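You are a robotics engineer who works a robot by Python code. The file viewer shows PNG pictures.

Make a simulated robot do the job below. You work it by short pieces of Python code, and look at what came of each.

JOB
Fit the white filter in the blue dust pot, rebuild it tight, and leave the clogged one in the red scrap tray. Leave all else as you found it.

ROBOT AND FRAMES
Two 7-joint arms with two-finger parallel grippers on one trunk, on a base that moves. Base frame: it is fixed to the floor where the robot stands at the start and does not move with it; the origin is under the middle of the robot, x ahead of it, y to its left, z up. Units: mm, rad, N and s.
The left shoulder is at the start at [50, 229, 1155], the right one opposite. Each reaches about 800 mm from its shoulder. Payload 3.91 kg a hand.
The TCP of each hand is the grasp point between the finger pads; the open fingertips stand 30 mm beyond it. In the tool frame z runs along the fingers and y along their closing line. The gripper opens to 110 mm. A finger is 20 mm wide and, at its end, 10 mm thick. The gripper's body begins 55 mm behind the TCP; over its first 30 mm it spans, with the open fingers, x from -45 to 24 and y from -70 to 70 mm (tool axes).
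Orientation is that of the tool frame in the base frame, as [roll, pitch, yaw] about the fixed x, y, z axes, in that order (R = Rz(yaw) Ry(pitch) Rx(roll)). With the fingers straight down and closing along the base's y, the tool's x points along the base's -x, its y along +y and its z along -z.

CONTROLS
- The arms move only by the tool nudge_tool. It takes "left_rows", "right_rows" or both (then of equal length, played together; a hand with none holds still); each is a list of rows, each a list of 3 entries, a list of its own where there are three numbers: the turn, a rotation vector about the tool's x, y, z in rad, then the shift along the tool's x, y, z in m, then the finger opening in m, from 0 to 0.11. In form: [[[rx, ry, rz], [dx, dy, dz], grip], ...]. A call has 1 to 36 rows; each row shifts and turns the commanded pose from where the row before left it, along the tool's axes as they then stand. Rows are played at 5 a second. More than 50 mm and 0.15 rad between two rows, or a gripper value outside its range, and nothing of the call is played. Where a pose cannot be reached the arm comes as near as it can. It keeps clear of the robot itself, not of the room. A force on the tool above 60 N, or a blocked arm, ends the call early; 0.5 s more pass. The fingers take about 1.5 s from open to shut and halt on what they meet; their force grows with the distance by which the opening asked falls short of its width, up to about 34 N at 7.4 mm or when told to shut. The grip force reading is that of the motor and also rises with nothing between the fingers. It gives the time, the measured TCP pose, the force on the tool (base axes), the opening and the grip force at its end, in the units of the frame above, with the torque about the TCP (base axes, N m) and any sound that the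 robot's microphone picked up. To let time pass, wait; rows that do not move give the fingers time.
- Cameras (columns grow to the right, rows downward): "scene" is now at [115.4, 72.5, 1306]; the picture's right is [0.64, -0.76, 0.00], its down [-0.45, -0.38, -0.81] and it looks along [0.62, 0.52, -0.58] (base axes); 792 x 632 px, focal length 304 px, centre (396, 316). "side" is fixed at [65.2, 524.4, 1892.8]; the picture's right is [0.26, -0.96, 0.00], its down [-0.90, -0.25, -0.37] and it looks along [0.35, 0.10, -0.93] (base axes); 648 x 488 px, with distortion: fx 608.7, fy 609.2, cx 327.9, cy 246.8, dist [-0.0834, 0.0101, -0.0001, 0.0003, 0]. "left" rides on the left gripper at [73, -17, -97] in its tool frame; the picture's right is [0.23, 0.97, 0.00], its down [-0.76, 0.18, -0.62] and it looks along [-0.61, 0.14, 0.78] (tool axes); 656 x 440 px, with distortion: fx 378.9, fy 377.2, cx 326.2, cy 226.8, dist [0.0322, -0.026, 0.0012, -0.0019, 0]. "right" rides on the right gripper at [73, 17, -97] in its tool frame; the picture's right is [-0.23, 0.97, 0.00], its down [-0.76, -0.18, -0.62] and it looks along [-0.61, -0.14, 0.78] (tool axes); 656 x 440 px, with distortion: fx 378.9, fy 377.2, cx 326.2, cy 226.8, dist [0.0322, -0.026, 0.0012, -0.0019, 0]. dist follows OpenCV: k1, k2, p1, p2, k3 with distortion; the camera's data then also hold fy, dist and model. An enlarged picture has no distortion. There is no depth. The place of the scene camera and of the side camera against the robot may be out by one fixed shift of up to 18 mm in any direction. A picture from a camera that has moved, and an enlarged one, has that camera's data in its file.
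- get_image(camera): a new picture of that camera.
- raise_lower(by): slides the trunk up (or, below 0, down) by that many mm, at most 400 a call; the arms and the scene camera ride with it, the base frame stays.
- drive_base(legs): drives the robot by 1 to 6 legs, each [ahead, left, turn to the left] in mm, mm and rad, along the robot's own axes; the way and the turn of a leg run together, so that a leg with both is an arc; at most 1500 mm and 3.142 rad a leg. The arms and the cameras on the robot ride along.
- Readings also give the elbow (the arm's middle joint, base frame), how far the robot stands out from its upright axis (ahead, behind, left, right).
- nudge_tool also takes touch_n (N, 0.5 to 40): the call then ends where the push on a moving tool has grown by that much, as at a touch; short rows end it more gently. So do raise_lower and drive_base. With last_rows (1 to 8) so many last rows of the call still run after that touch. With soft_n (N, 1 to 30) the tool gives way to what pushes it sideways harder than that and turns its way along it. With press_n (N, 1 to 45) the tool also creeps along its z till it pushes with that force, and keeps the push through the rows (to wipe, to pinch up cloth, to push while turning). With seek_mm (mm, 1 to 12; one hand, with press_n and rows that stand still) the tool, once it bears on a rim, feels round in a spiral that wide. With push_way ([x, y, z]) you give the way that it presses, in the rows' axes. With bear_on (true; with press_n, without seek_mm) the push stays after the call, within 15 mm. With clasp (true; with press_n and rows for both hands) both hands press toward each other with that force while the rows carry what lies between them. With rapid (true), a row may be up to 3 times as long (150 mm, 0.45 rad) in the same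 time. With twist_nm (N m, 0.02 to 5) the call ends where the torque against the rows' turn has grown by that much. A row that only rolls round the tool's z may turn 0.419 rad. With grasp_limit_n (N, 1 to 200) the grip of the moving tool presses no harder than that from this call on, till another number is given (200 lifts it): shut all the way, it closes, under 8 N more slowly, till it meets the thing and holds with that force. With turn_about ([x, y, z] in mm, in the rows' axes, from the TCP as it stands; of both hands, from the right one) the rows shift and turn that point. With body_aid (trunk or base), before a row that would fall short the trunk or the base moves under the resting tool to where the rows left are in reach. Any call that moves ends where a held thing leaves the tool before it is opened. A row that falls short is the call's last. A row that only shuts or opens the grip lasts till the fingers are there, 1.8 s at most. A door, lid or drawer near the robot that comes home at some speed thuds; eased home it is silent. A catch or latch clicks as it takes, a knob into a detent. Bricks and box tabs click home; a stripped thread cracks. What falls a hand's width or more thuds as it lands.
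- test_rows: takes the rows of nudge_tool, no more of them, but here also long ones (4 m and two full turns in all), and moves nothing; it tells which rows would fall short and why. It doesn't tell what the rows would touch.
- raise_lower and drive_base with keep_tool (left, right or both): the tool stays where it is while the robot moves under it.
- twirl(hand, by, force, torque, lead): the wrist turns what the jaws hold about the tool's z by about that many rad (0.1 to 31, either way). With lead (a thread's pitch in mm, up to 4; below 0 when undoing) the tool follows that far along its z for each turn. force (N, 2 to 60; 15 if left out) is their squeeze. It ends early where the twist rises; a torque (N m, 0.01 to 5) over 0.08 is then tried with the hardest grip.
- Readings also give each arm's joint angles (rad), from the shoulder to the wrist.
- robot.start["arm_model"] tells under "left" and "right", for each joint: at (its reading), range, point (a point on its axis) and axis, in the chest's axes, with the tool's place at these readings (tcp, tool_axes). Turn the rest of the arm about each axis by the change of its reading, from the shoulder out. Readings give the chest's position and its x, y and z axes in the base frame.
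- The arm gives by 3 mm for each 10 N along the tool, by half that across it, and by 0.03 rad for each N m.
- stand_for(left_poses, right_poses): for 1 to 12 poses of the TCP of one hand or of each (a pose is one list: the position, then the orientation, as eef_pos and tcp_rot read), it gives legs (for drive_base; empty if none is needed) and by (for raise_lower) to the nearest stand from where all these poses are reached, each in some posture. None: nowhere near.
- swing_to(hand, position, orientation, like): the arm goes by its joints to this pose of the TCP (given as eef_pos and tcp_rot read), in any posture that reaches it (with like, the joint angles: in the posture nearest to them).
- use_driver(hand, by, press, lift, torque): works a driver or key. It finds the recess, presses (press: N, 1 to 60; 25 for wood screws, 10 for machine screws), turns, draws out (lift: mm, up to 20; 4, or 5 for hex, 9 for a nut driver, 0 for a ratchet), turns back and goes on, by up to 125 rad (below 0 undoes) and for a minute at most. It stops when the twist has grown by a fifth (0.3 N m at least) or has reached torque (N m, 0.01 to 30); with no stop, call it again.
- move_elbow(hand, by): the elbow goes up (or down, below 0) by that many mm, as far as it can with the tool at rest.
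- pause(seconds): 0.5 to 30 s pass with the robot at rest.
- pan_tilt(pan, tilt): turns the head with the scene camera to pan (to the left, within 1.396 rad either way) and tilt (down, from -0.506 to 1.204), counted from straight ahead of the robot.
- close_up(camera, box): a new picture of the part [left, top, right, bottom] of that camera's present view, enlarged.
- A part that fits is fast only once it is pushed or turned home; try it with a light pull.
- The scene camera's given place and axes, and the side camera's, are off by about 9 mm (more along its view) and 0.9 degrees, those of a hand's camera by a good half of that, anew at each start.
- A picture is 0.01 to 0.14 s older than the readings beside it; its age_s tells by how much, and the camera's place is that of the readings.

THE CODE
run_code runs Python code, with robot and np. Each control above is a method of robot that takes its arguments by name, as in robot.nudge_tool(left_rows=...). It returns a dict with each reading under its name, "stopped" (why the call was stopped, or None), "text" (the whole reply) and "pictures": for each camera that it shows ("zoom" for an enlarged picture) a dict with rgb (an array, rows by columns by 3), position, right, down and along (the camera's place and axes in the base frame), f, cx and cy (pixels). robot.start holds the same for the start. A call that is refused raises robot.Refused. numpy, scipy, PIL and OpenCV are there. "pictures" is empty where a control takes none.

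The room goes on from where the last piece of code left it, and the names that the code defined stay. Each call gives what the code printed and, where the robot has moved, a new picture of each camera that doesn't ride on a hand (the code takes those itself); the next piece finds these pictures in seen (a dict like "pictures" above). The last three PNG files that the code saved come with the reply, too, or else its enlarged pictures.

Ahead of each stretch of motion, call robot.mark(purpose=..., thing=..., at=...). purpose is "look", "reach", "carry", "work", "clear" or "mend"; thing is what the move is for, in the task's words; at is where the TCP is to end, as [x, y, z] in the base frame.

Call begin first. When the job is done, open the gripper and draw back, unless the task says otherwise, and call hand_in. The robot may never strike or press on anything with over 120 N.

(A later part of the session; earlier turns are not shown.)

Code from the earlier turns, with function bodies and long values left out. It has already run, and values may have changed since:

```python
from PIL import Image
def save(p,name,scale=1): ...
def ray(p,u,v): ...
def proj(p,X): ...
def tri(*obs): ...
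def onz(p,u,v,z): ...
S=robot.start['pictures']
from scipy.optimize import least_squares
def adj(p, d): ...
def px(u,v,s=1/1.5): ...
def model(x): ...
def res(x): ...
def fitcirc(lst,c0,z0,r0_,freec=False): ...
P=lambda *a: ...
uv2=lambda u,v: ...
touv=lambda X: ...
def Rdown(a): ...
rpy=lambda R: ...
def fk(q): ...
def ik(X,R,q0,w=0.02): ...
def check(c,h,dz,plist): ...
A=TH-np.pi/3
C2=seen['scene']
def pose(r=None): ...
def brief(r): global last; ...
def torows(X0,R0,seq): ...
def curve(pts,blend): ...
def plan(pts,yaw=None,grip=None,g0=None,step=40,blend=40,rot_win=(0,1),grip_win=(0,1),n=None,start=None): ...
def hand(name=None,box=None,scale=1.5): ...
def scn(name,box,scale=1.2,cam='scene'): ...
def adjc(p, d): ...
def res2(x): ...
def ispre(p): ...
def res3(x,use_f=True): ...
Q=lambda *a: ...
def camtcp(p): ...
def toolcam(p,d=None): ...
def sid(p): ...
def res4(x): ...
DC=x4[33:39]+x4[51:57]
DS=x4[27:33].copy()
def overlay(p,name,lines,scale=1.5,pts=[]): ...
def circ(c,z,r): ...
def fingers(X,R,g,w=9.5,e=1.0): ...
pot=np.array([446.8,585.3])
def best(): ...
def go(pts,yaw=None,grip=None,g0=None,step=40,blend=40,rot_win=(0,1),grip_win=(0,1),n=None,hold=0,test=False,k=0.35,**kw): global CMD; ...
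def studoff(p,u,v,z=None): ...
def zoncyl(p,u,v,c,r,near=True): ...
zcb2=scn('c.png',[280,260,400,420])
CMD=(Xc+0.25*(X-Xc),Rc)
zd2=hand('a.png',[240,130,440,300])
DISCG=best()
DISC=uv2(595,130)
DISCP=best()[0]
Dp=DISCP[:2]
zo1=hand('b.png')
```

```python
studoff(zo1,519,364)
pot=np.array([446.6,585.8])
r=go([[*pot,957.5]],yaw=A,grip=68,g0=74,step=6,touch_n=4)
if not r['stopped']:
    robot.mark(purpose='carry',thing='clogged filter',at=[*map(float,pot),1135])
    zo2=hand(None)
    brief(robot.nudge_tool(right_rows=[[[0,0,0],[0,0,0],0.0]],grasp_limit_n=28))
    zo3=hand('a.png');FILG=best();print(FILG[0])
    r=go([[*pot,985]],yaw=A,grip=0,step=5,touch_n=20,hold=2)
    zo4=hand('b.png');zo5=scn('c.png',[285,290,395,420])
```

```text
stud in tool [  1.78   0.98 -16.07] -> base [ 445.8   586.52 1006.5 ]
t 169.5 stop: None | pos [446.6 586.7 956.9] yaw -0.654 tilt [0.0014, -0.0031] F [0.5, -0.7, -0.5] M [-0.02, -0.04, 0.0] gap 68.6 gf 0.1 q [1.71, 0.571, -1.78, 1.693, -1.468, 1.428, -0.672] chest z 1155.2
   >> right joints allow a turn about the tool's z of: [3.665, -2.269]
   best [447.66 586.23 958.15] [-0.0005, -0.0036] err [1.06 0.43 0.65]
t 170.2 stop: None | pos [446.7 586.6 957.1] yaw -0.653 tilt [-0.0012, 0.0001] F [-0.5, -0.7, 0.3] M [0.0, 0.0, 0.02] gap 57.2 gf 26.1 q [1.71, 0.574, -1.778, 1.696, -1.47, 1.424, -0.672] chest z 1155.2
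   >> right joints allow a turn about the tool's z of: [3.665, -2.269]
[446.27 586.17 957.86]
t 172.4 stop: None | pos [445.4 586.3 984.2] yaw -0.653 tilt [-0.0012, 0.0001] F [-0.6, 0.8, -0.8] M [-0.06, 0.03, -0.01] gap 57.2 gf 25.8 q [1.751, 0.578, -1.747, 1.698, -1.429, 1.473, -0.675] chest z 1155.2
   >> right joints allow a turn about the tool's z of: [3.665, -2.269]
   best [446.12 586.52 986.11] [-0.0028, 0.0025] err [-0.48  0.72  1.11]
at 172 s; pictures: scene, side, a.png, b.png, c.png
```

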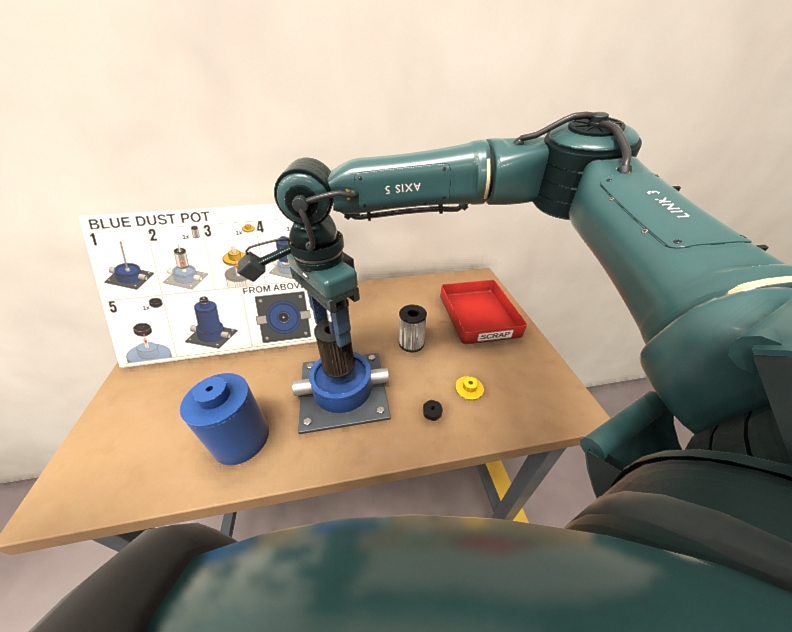

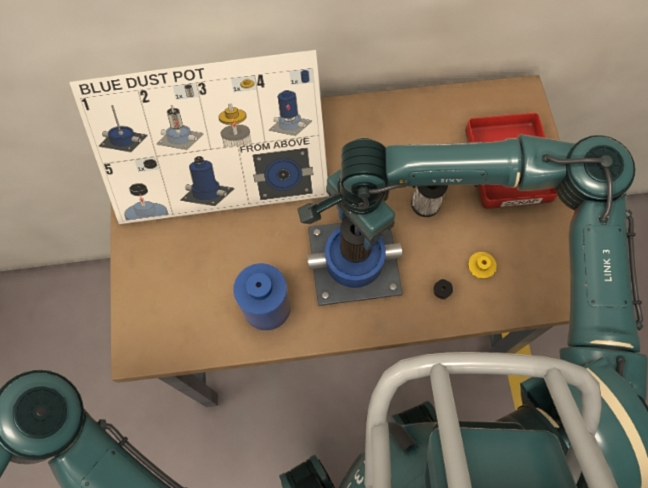

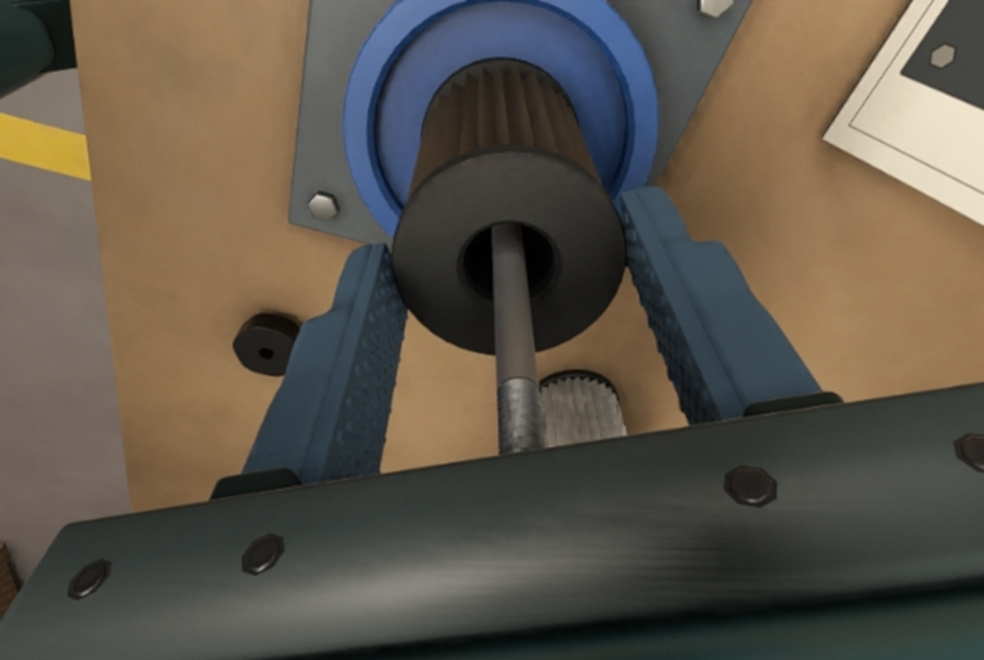

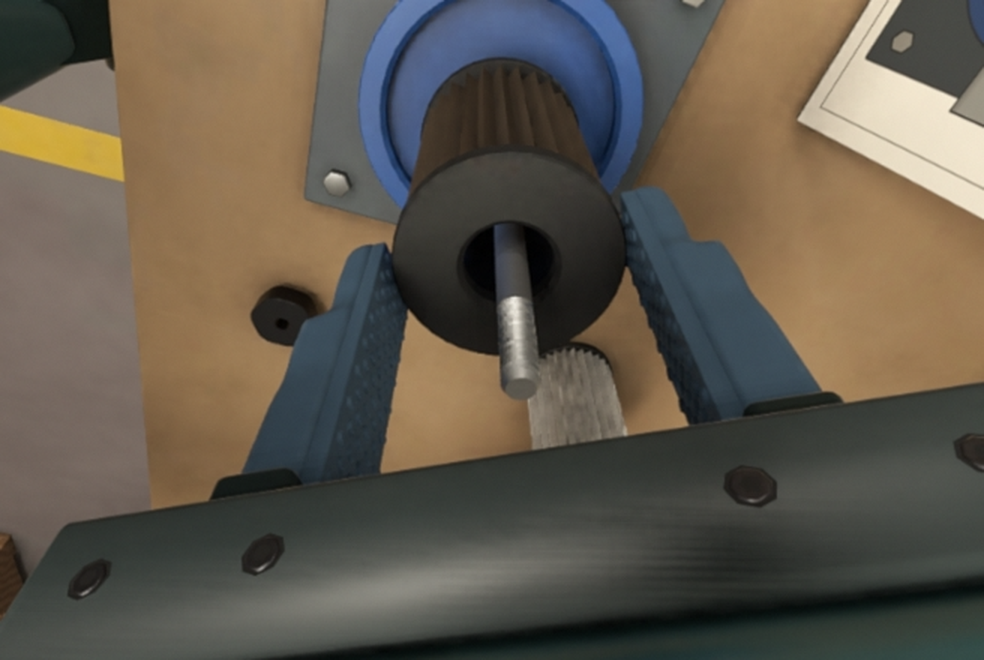

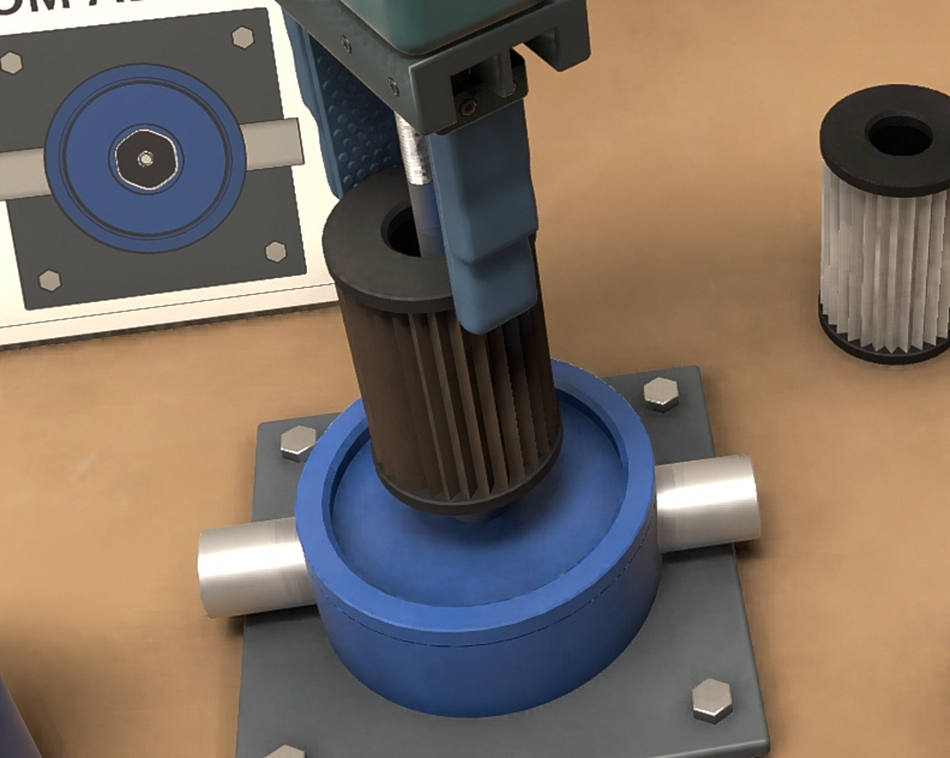

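```python
SS=adjc(S['side'],DS);CC=adjc(C2,DC)
cs=[((467,118),(441,285)),((540,114),(496,279)),((559,194),(527,322)),((484,200),(462,331))]
TC=[tri((SS,*a),(CC,*b)) for a,b in cs]
for t in TC: print(t,touv(t[0]))
tc=np.mean([onz(SS,*a,833) for a,b in cs],0);print(tc,touv(tc))
TRAY=uv2(touv(tc)[0]-10,touv(tc)[1]+5);print(TRAY)
rows=plan([[*pot,1145],[*TRAY,1140],[*TRAY,930]],yaw=A,grip=0,blend=[18,130],start=CMD);print(len(rows),robot.test_rows(right_rows=rows)['text'])
```

```text
(array([792.94, 433.65, 838.1 ]), [1.4, 1.4]) [898.26  99.62]
(array([834.35, 292.4 , 849.75]), [0.4, 0.4]) [882.86 -46.77]
(array([656.46, 236.42, 860.65]), [0.4, 0.4]) [697.05 -30.91]
(array([612.47, 371.73, 848.31]), [0.1, 0.1]) [707.81 110.96]
[734.04 330.43 833.  ] [804.54  26.54]
[722.89 331.25]
20 every row is in reach
at 172 s; pictures: scene, side
```

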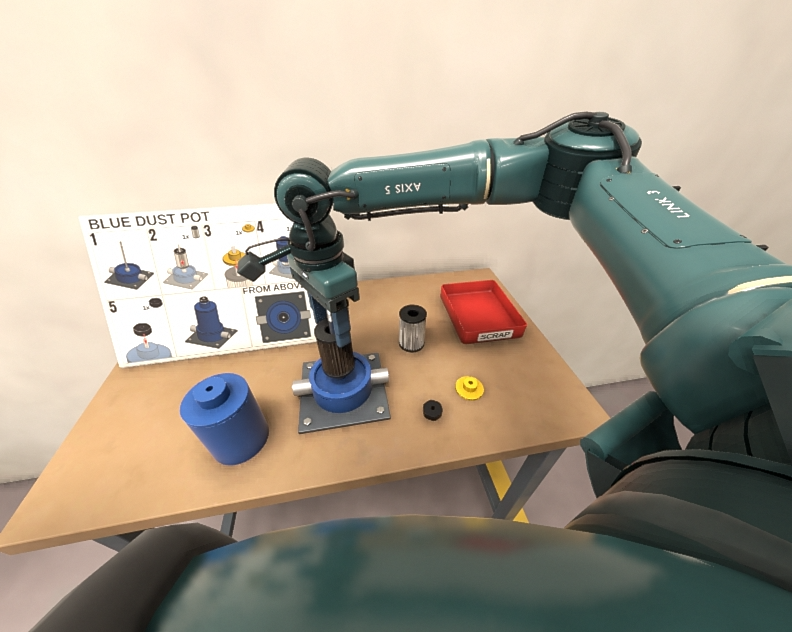

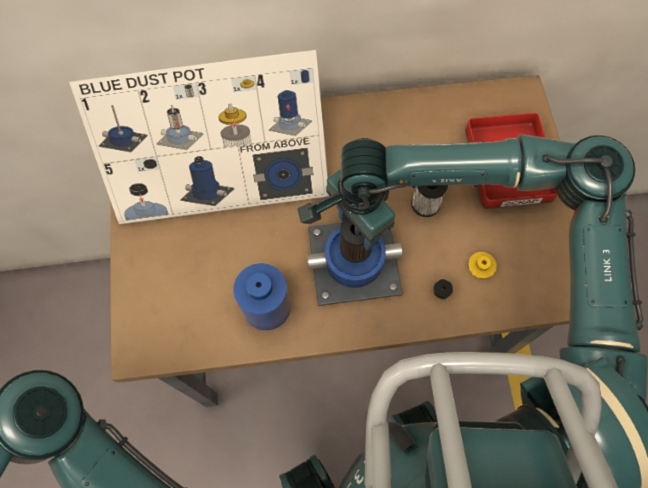

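```python
robot.mark(purpose='carry',thing='clogged filter to the red scrap tray',at=[*map(float,TRAY),915])
r=go([[*pot,1134]],yaw=A,grip=0,step=26)
zo6=hand(None)
if not r['stopped'] and r['right_finger_gap']>54:
    r=go([[*TRAY,1125],[*TRAY,928]],yaw=A,grip=0,blend=130,test=True)
    zo7=hand('a.png')
    if not r['stopped']:
        r=go([[*TRAY,905]],yaw=A,grip=0,step=3,touch_n=2.5)
zo8=hand('b.png');zh=scn('c.png',[285,290,395,420])
```

```text
t 174.6 stop: None | pos [ 447.1  586.  1132.9] yaw -0.653 tilt [-0.0012, 0.0001] F [1.0, 0.3, -0.8] M [0.02, 0.02, 0.04] gap 57.2 gf 26.3 q [1.988, 0.536, -1.627, 1.553, -1.211, 1.731, -0.737] chest z 1157.2
   >> right joints allow a turn about the tool's z of: [4.189, -2.269]
   best [ 446.17  584.4  1134.28] [-0.0022, 0.0005] err [-0.43 -1.4   0.28]
t 178.4 stop: None | pos [723.2 332.4 926.8] yaw -0.653 tilt [-0.0012, 0.0001] F [-0.1, -0.3, -0.9] M [0.01, -0.03, -0.01] gap 57.2 gf 26.3 q [1.62, 1.07, -1.798, 1.124, -1.466, 1.415, -1.731] chest z 1158.8
   >> right joints allow a turn about the tool's z of: [4.712, -1.222]
   best [723.07 331.25 927.74] [-0.0014, 0.0024] err [ 0.18  0.   -0.26]
t 180.3 stop: stopped in row 7 (right hand): the force on the tool changed by as much as was asked; the commanded pose now lies on the row's line, as far along as the tool got | pos [722.7 330.1 915.6] yaw -0.653 tilt [-0.0014, 0.0031] F [0.4, 1.1, -0.7] M [0.05, 0.01, 0.0] gap 57.2 gf 25.7 q [1.595, 1.07, -1.796, 1.122, -1.468, 1.391, -1.731] chest z 1158.7
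   >> right joints allow a turn about the tool's z of: [4.712, -1.222]
   >> stopped in row 7 (right hand): the force on the tool changed by as much as was asked; the commanded pose now lies on the row's line, as far along as the tool got
   best [723.1  329.79 917.18] [-0.0025, 0.0029] err [ 0.21 -1.46 12.18]
at 180 s; pictures: scene, side, a.png, b.png, c.png
```

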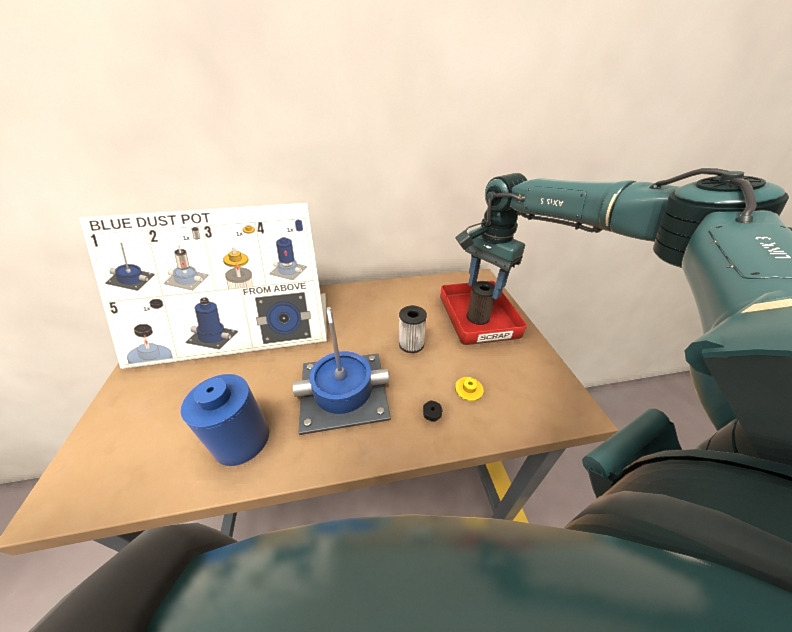

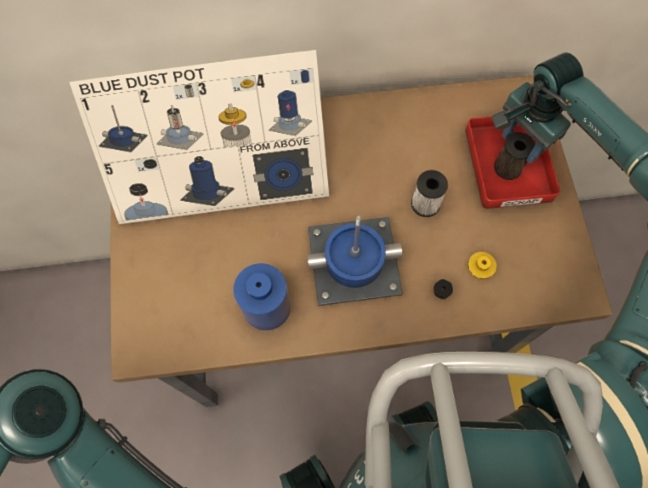

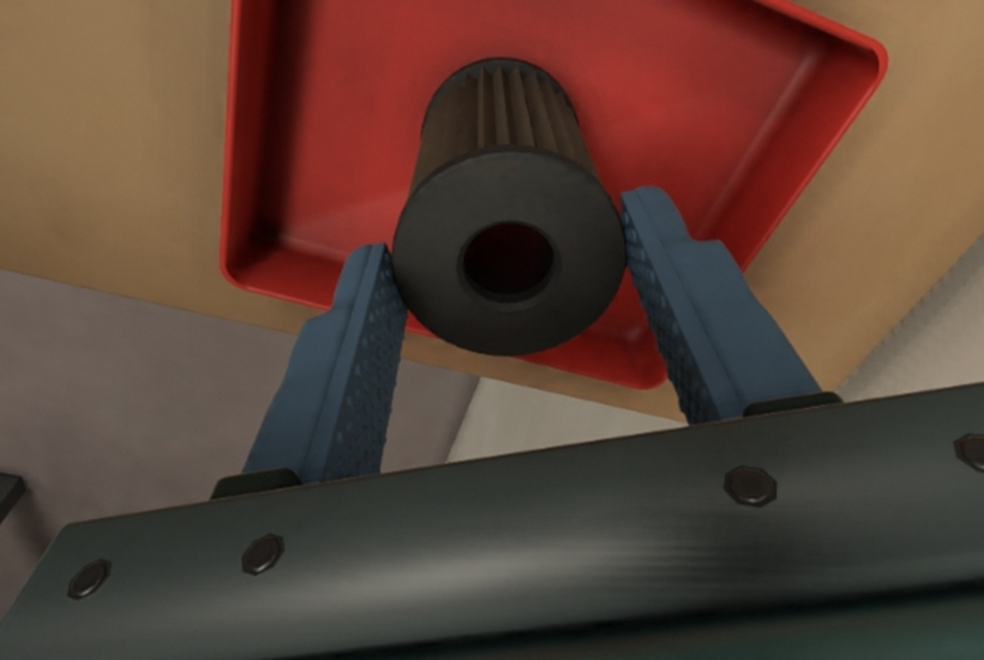

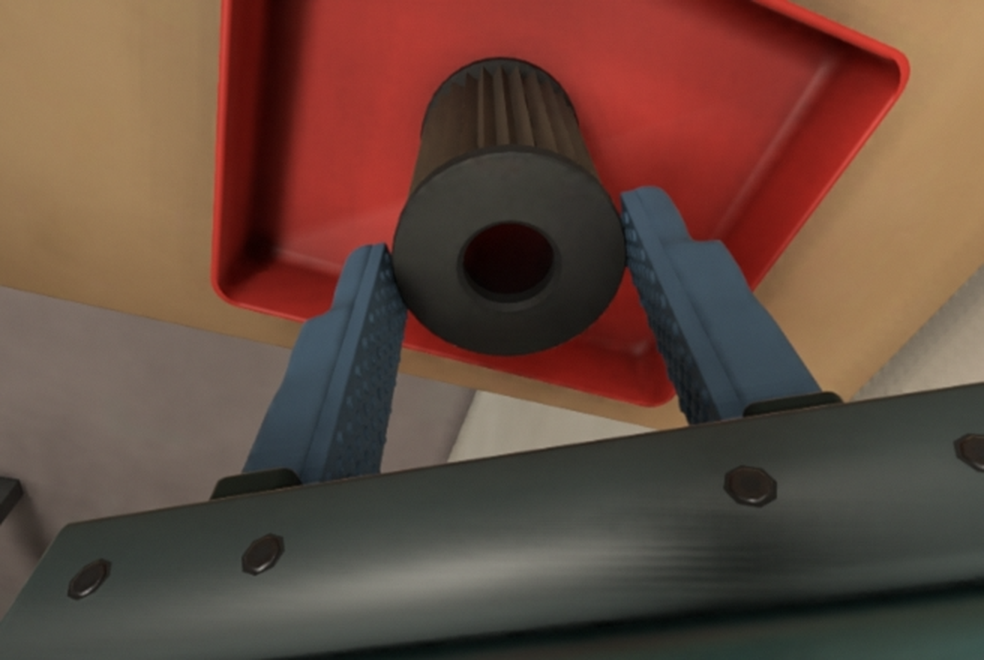

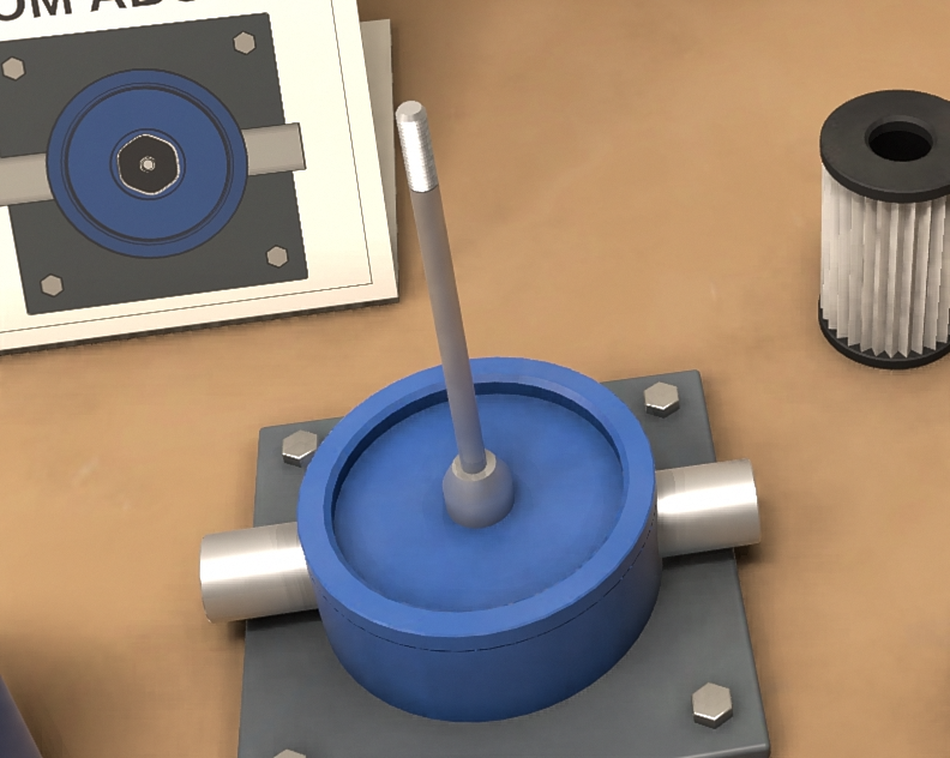

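```python
robot.mark(purpose='clear',thing='clogged filter',at=[*map(float,CMD[0])])
brief(robot.nudge_tool(right_rows=[[[0,0,0],[0,0,0],0.076]]))
NEW=np.array([598.9,477.8]);T_=CMD[0][:2]
robot.mark(purpose='reach',thing='white filter',at=[*map(float,NEW),911])
go([[*T_,975],[*NEW,985],[*NEW,940]],yaw=A,grip=76,blend=[35,35],step=34,test=True)
zw1=hand('a.png');zw2=hand('b.png',[240,60,440,230])
```

```text
t 181.1 stop: None | pos [722.7 329.9 915.5] yaw -0.653 tilt [-0.0014, 0.0031] F [0.2, -0.2, -0.1] M [-0.03, -0.01, -0.03] gap 76.0 gf 0.2 q [1.595, 1.07, -1.796, 1.124, -1.468, 1.391, -1.731] chest z 1158.8
   >> right joints allow a turn about the tool's z of: [4.712, -1.222]
t 183.8 stop: None | pos [597.8 481.8 939.5] yaw -0.664 tilt [0.002, -0.0023] F [0.1, -0.3, -0.6] M [-0.02, 0.03, -0.01] gap 76.0 gf 0.0 q [1.642, 0.883, -1.768, 1.501, -1.518, 1.433, -1.155] chest z 1158.9
   >> right joints allow a turn about the tool's z of: [4.189, -1.745]
   best [598.2  481.61 939.12] [0.0028, -0.0012] err [-0.7   3.81 -0.88]
at 184 s; pictures: scene, side, a.png, b.png
```

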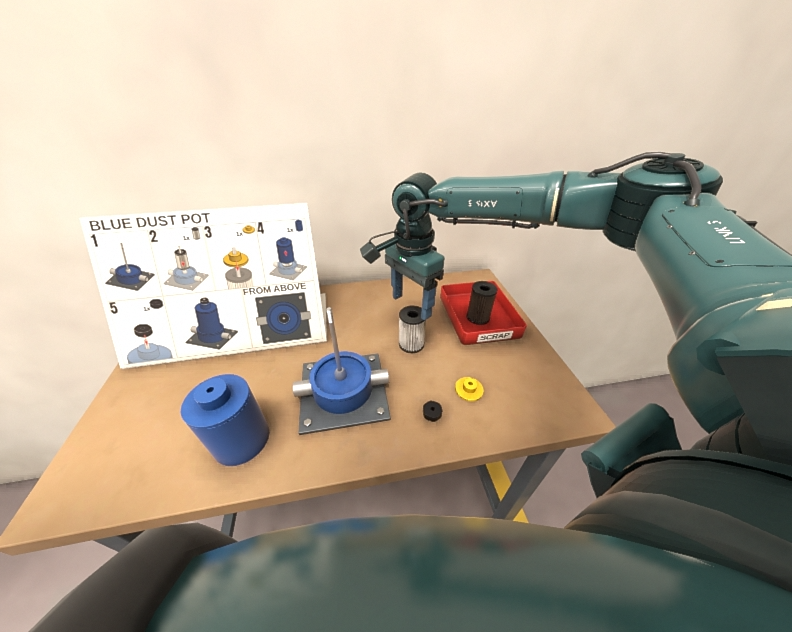

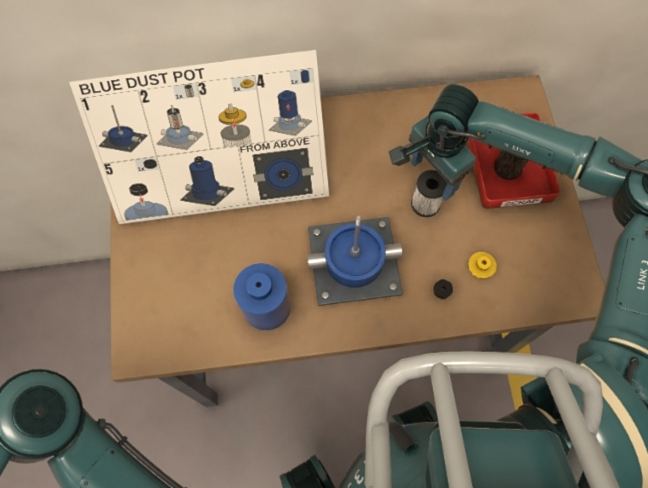

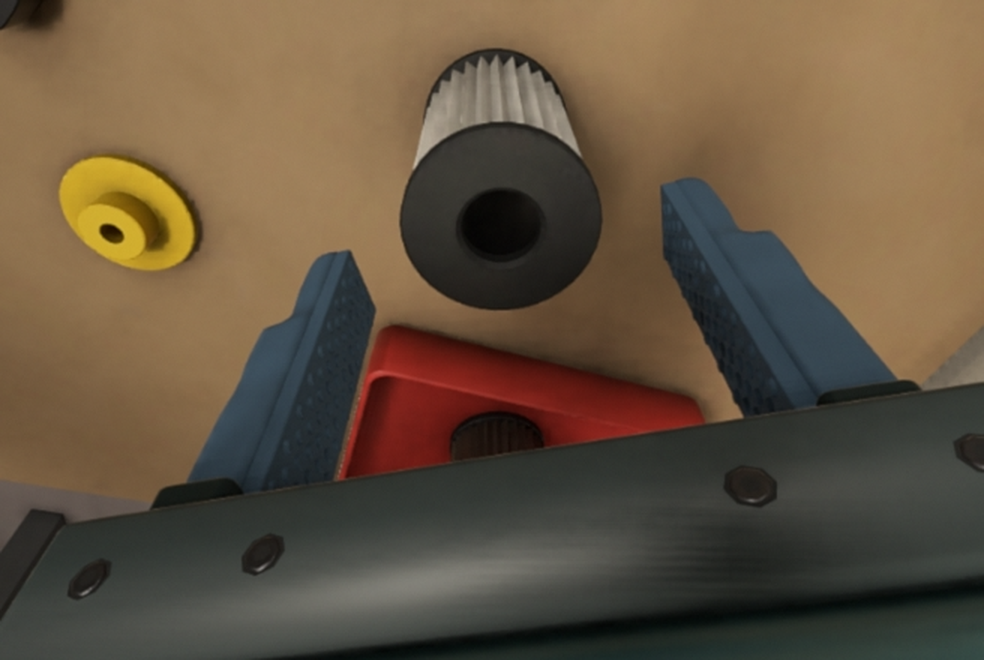

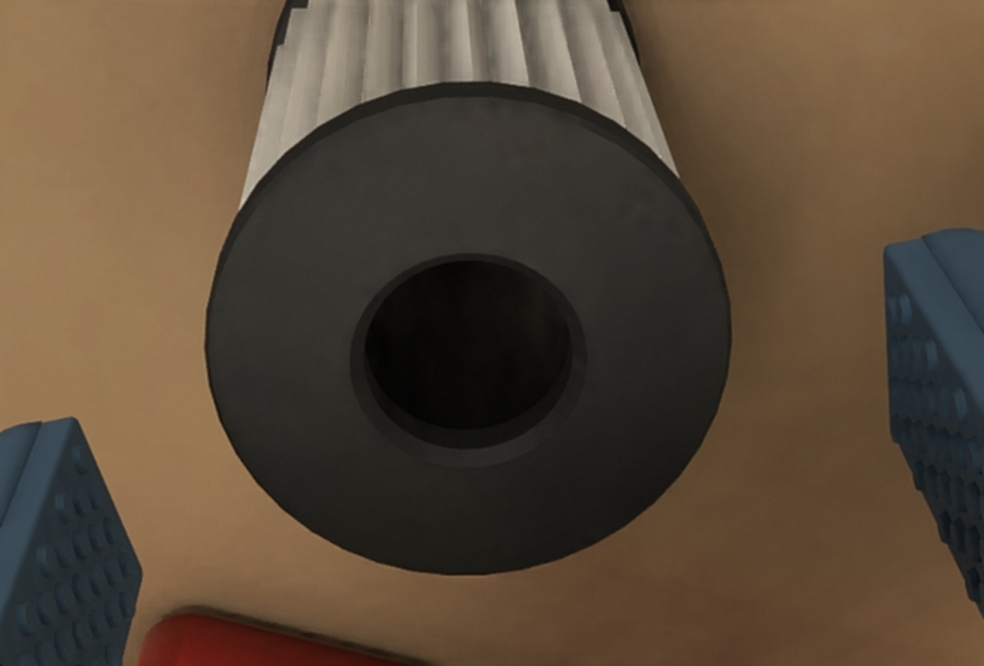

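```python
def circfit_tool(p,pts,z):
    T=toolcam(p);Y=np.array([onz(T,*px(*q),z)[:2] for q in pts])
    o=least_squares(lambda x:np.linalg.norm(Y-x[:2],axis=1)-x[2],[0,0,20]);return o.x
X,R=best();zt=X[2]-891.5
c1=circfit_tool(zw2,[(205,345),(731,330),(465,575),(480,95)],zt);c2=circfit_tool(zw2,[(350,360),(587,355),(465,467),(470,253)],zt)
print(c1,c2);W=X+R@np.r_[(c1[:2]+c2[:2])/2,zt];print(W)
NEW=W[:2]
Xc,Rc=CMD;CMD=(Xc+0.4*(X-Xc),Rc)
go([[*NEW,925],[*NEW,911.5]],yaw=A,grip=68,g0=76,step=9,blend=6)
zw3=hand('a.png',[240,80,440,250])
```

```text
[-2.4  -1.86 28.61] [-2.84 -1.89 12.95]
[599.25 478.46 891.51]
t 185.6 stop: None | pos [599.8 478.6 910.4] yaw -0.664 tilt [0.002, -0.0023] F [-0.1, 0.4, -0.8] M [-0.01, 0.01, 0.01] gap 67.9 gf 0.1 q [1.588, 0.881, -1.78, 1.489, -1.546, 1.377, -1.161] chest z 1158.9
   >> right joints allow a turn about the tool's z of: [4.189, -1.745]
   best [599.7  478.76 911.6 ] [0.0015, -0.0023] err [0.45 0.3  0.1 ]
at 186 s; pictures: scene, side, a.png
```

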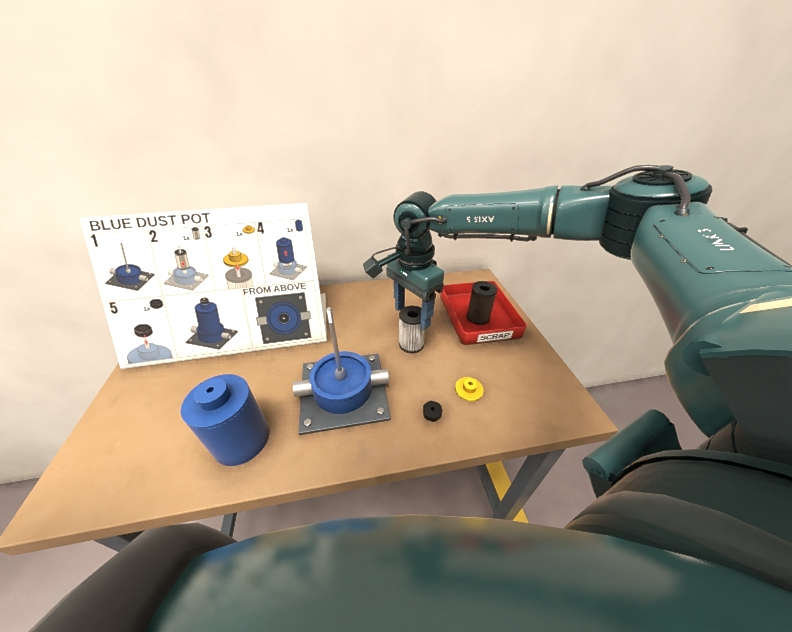

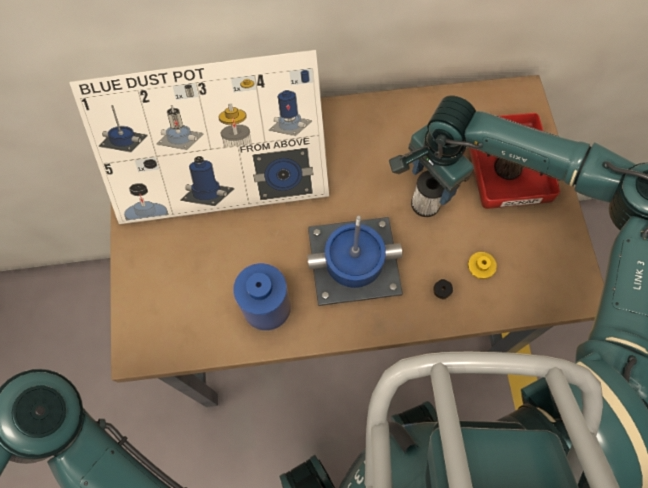

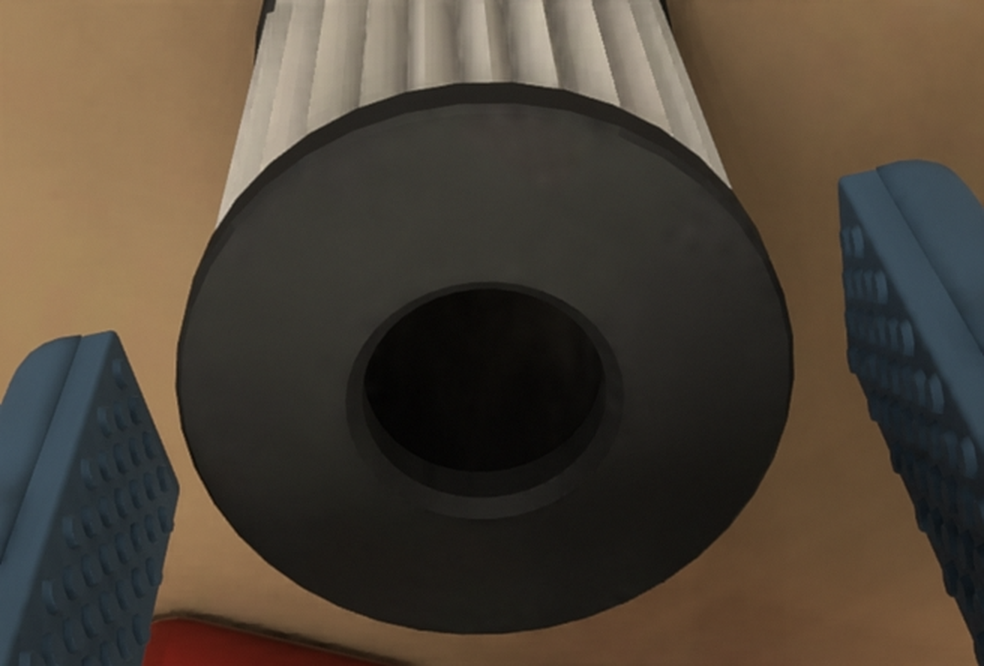

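```python
print(circfit_tool(zw3,[(176,380),(794,360),(485,633),(490,103)],20.1),circfit_tool(zw3,[(345,402),(624,395),(485,519),(487,282)],20.1))
robot.mark(purpose='carry',thing='white filter',at=[*map(float,pot),957.5])
r=brief(robot.nudge_tool(right_rows=[[[0,0,0],[0,0,0],0.0]],grasp_limit_n=28))
if r['right_finger_gap']>54:
    go([[*NEW,1145],[*pot,1150],[*pot,1126]],yaw=A,grip=0,blend=[110,24],step=36,test=True)
    zw4=hand('a.png');zw5=scn('b.png',[285,240,385,350])
    d=np.abs(zw4['rgb'].astype(int)-zo6['rgb'].astype(int)).astype(np.uint8)
    Image.fromarray(((zw4['rgb'].astype(int)+zo6['rgb'].astype(int))//2).astype(np.uint8)).resize((984,660)).save('c.png')
```

```text
[-0.5  -0.53 28.75] [-1.04 -0.66 13.1 ]
t 186.4 stop: None | pos [599.8 478.6 910.5] yaw -0.664 tilt [0.002, -0.0023] F [-0.7, 0.4, -0.5] M [0.01, -0.03, 0.01] gap 55.5 gf 25.5 q [1.588, 0.881, -1.78, 1.489, -1.546, 1.377, -1.161] chest z 1158.9
   >> right joints allow a turn about the tool's z of: [4.189, -1.745]
t 189.6 stop: None | pos [ 444.7  588.2 1123.7] yaw -0.664 tilt [0.0004, -0.0011] F [0.2, 0.2, -0.4] M [0.01, 0.01, -0.02] gap 55.5 gf 25.6 q [1.958, 0.534, -1.618, 1.566, -1.237, 1.723, -0.716] chest z 1160.1
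   >> right joints allow a turn about the tool's z of: [4.014, -2.269]
   best [ 445.35  586.43 1123.46] [0.0012, -0.0018] err [-1.25  0.63 -2.54]
at 190 s; pictures: scene, side, a.png, b.png, c.png
```

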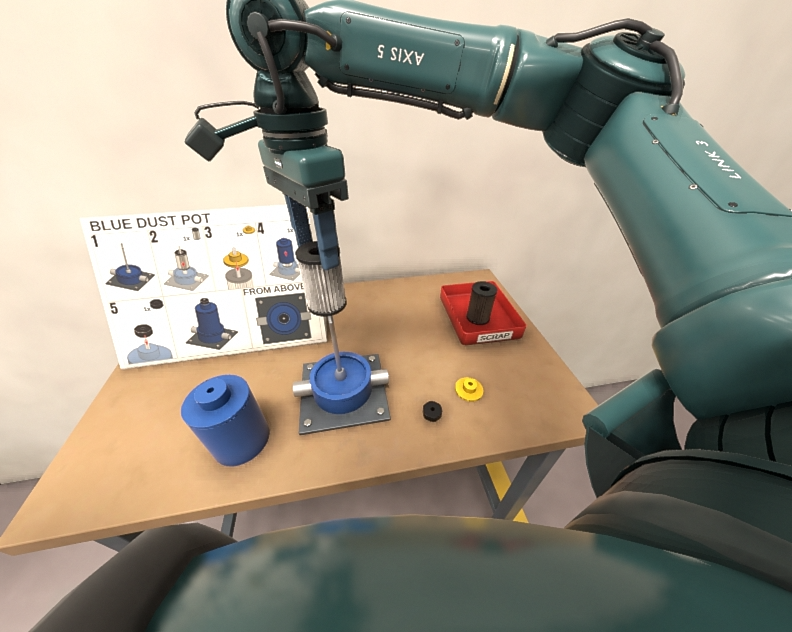

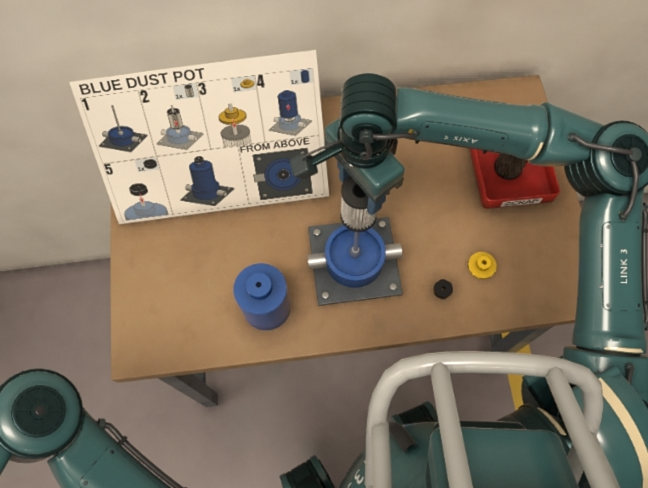

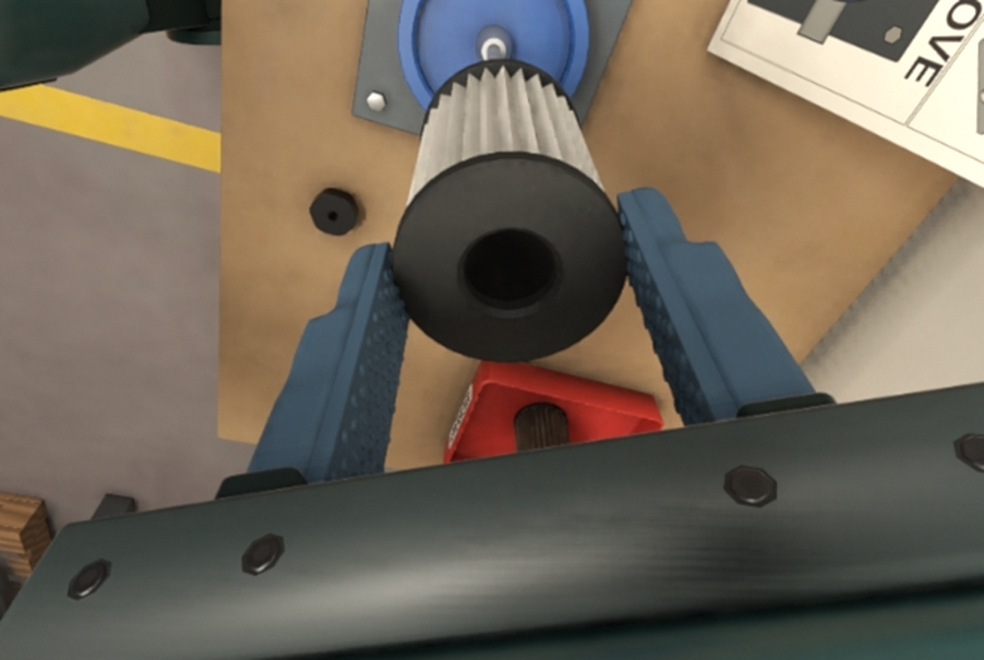

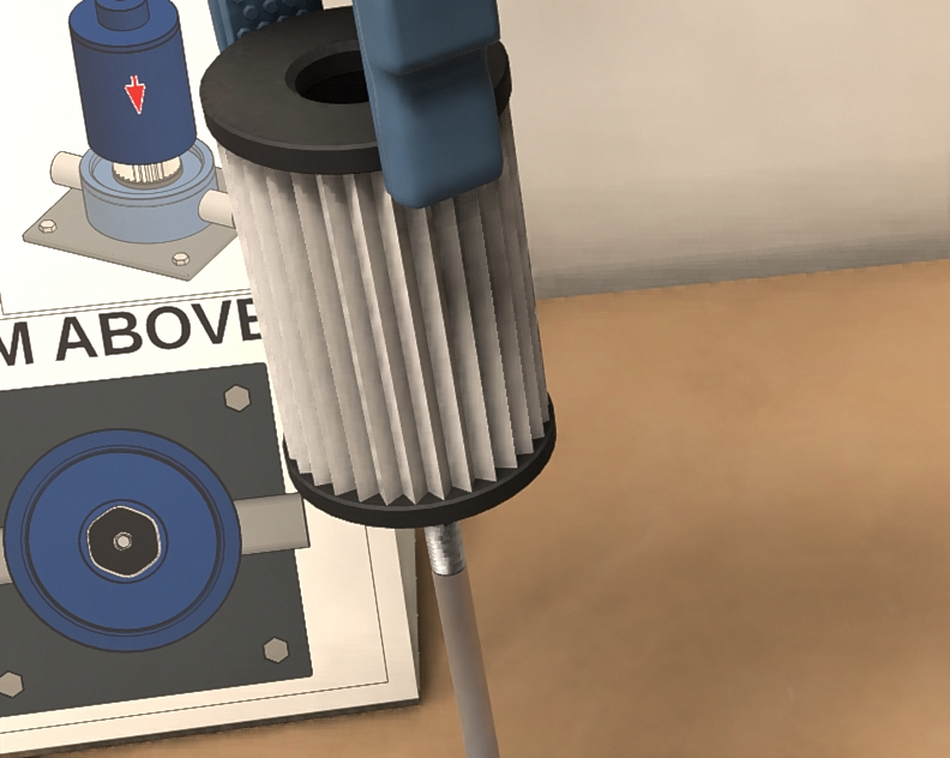

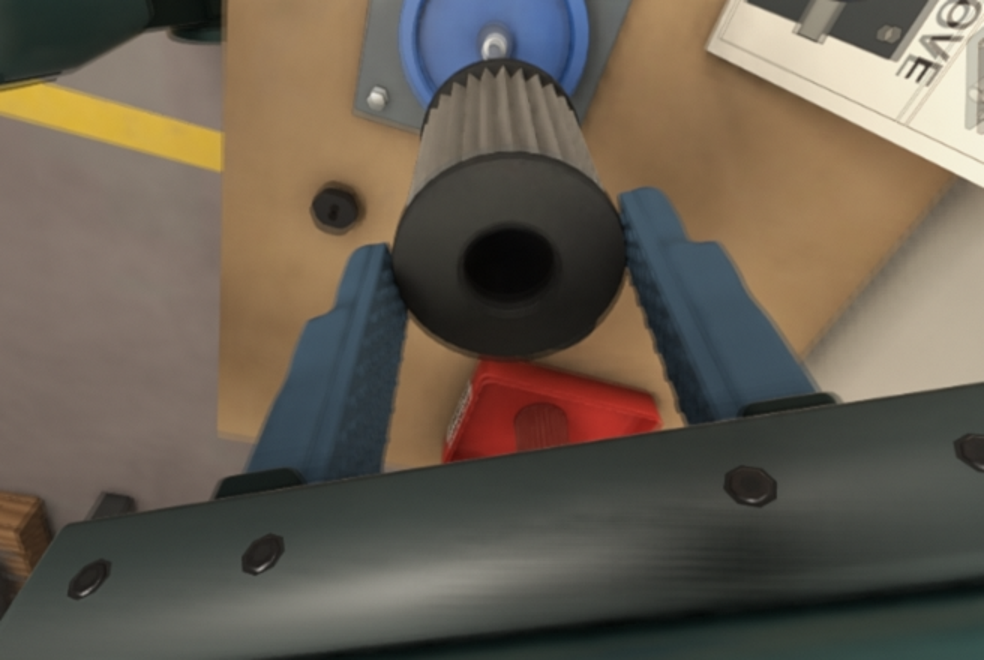

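```python
FT=np.array([446.0,586.3])
r=go([[*FT,1100],[*FT,984]],yaw=A,grip=0,step=18,blend=8)
zw6=hand('a.png')
if not r['stopped'] and abs(r['right_contact_force'][2])<3:
    robot.mark(purpose='work',thing='white filter (seat it)',at=[*map(float,FT),957.5])
    r=go([[*FT,954]],yaw=A,grip=0,step=3,touch_n=8)
zw7=hand('b.png');zw8=scn('c.png',[285,290,395,420])
```

```text
t 192.0 stop: None | pos [447.9 586.2 984.2] yaw -0.655 tilt [0.0019, -0.0007] F [0.3, 0.5, 0.1] M [0.03, 0.0, -0.03] gap 55.5 gf 25.4 q [1.738, 0.574, -1.747, 1.688, -1.442, 1.475, -0.679] chest z 1159.9
   >> right joints allow a turn about the tool's z of: [3.665, -2.269]
   best [448.97 586.07 984.13] [0.0026, -0.0012] err [ 2.97 -0.23  0.13]
t 194.8 stop: None | pos [444.9 586.5 955. ] yaw -0.655 tilt [0.0019, -0.0007] F [0.7, -0.6, 3.0] M [0.03, 0.0, -0.01] gap 55.5 gf 25.5 q [1.689, 0.571, -1.77, 1.698, -1.491, 1.428, -0.663] chest z 1160.0
   >> right joints allow a turn about the tool's z of: [3.665, -2.269]
   best [444.98 585.73 955.03] [0.003, -0.0013] err [-1.02 -0.57  1.03]
at 195 s; pictures: scene, side, a.png, b.png, c.png
```

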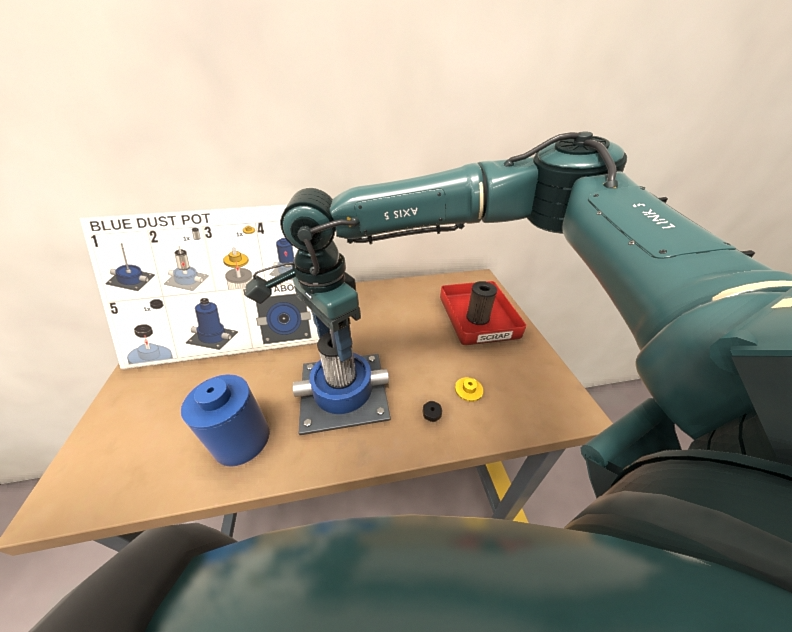

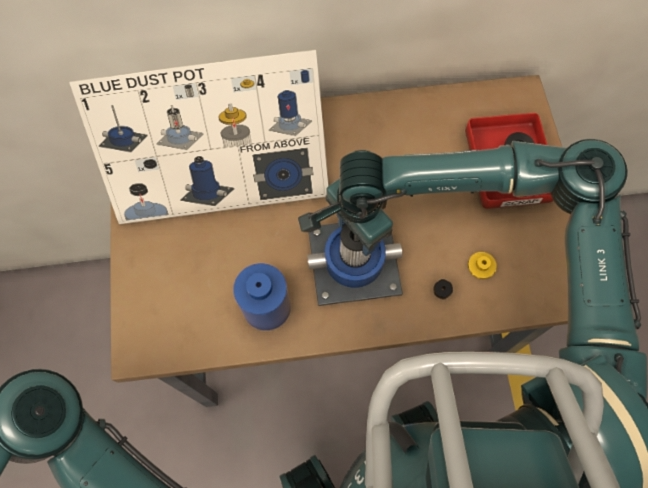

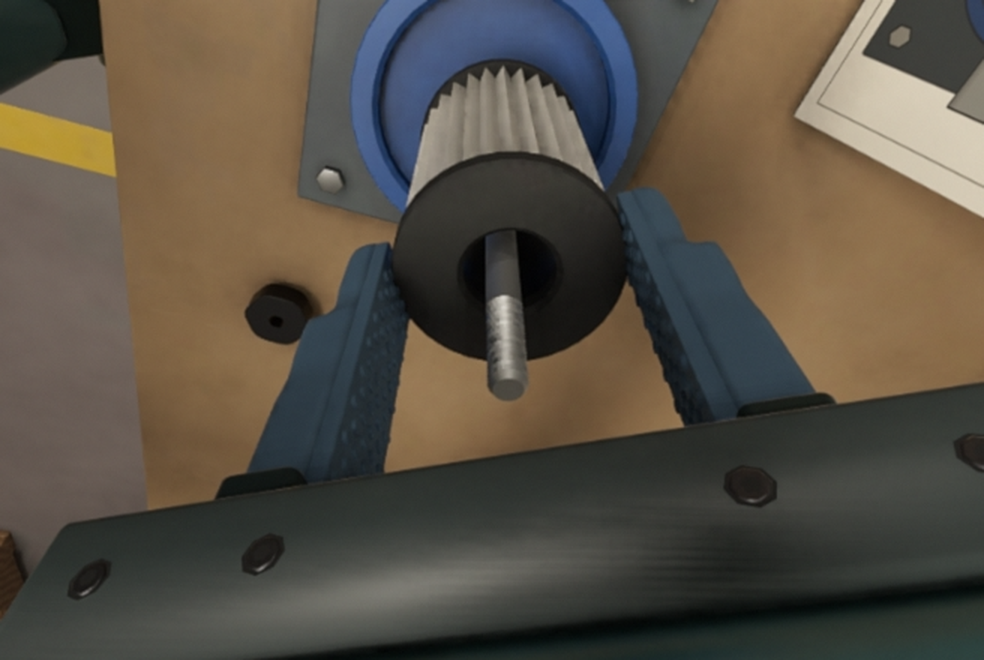

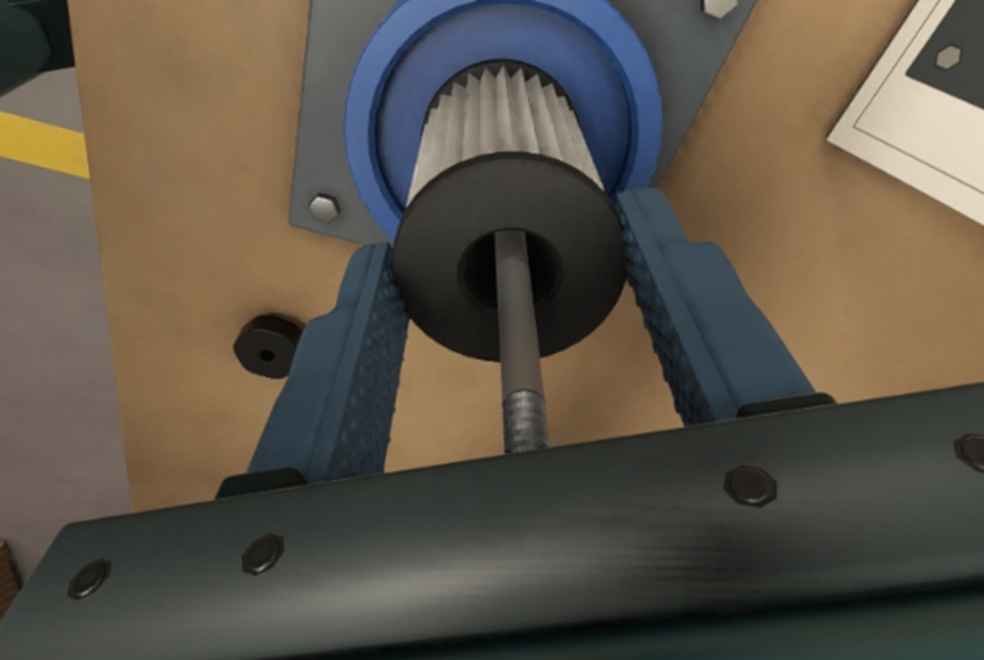

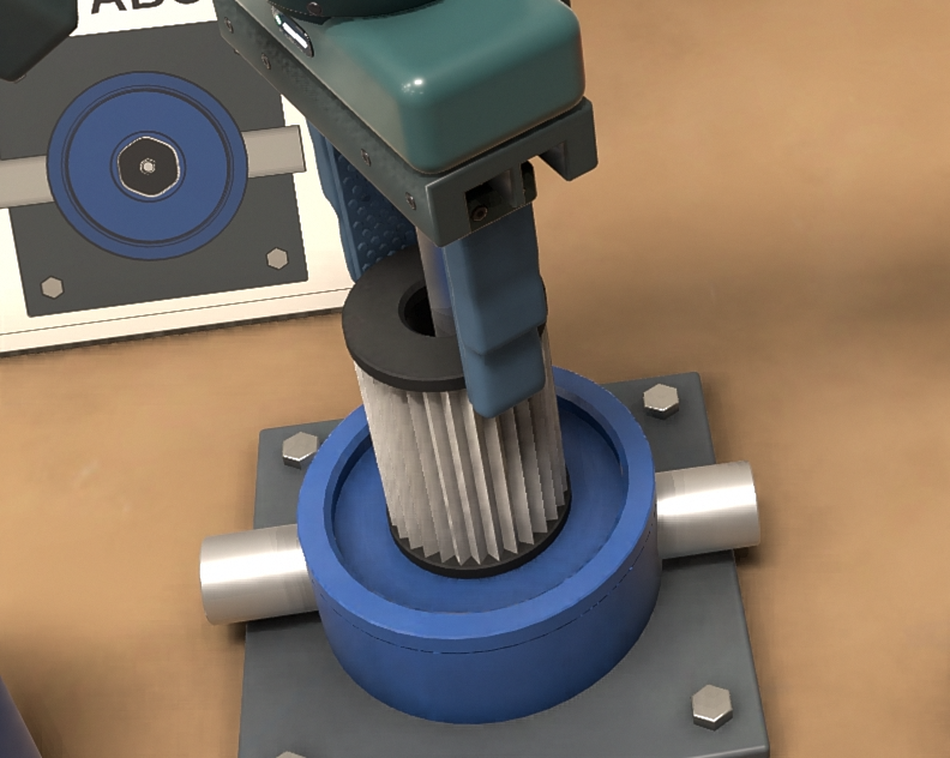

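```python
zw9=scn('a.png',[305,325,375,395])
Cw=adjc(zw9,DC)
ln=[(circ(pot,937.5,28.9),(255,0,0)),(circ(pot,847.5,28.9),(255,0,0)),(circ(pot,855,55.3),(255,255,0))]
overlay(Cw,'a.png',ln)
Co=adjc(zcb2,DC);overlay(Co,'b.png',ln)
```

```text
at 195 s; pictures: a.png, b.png
```

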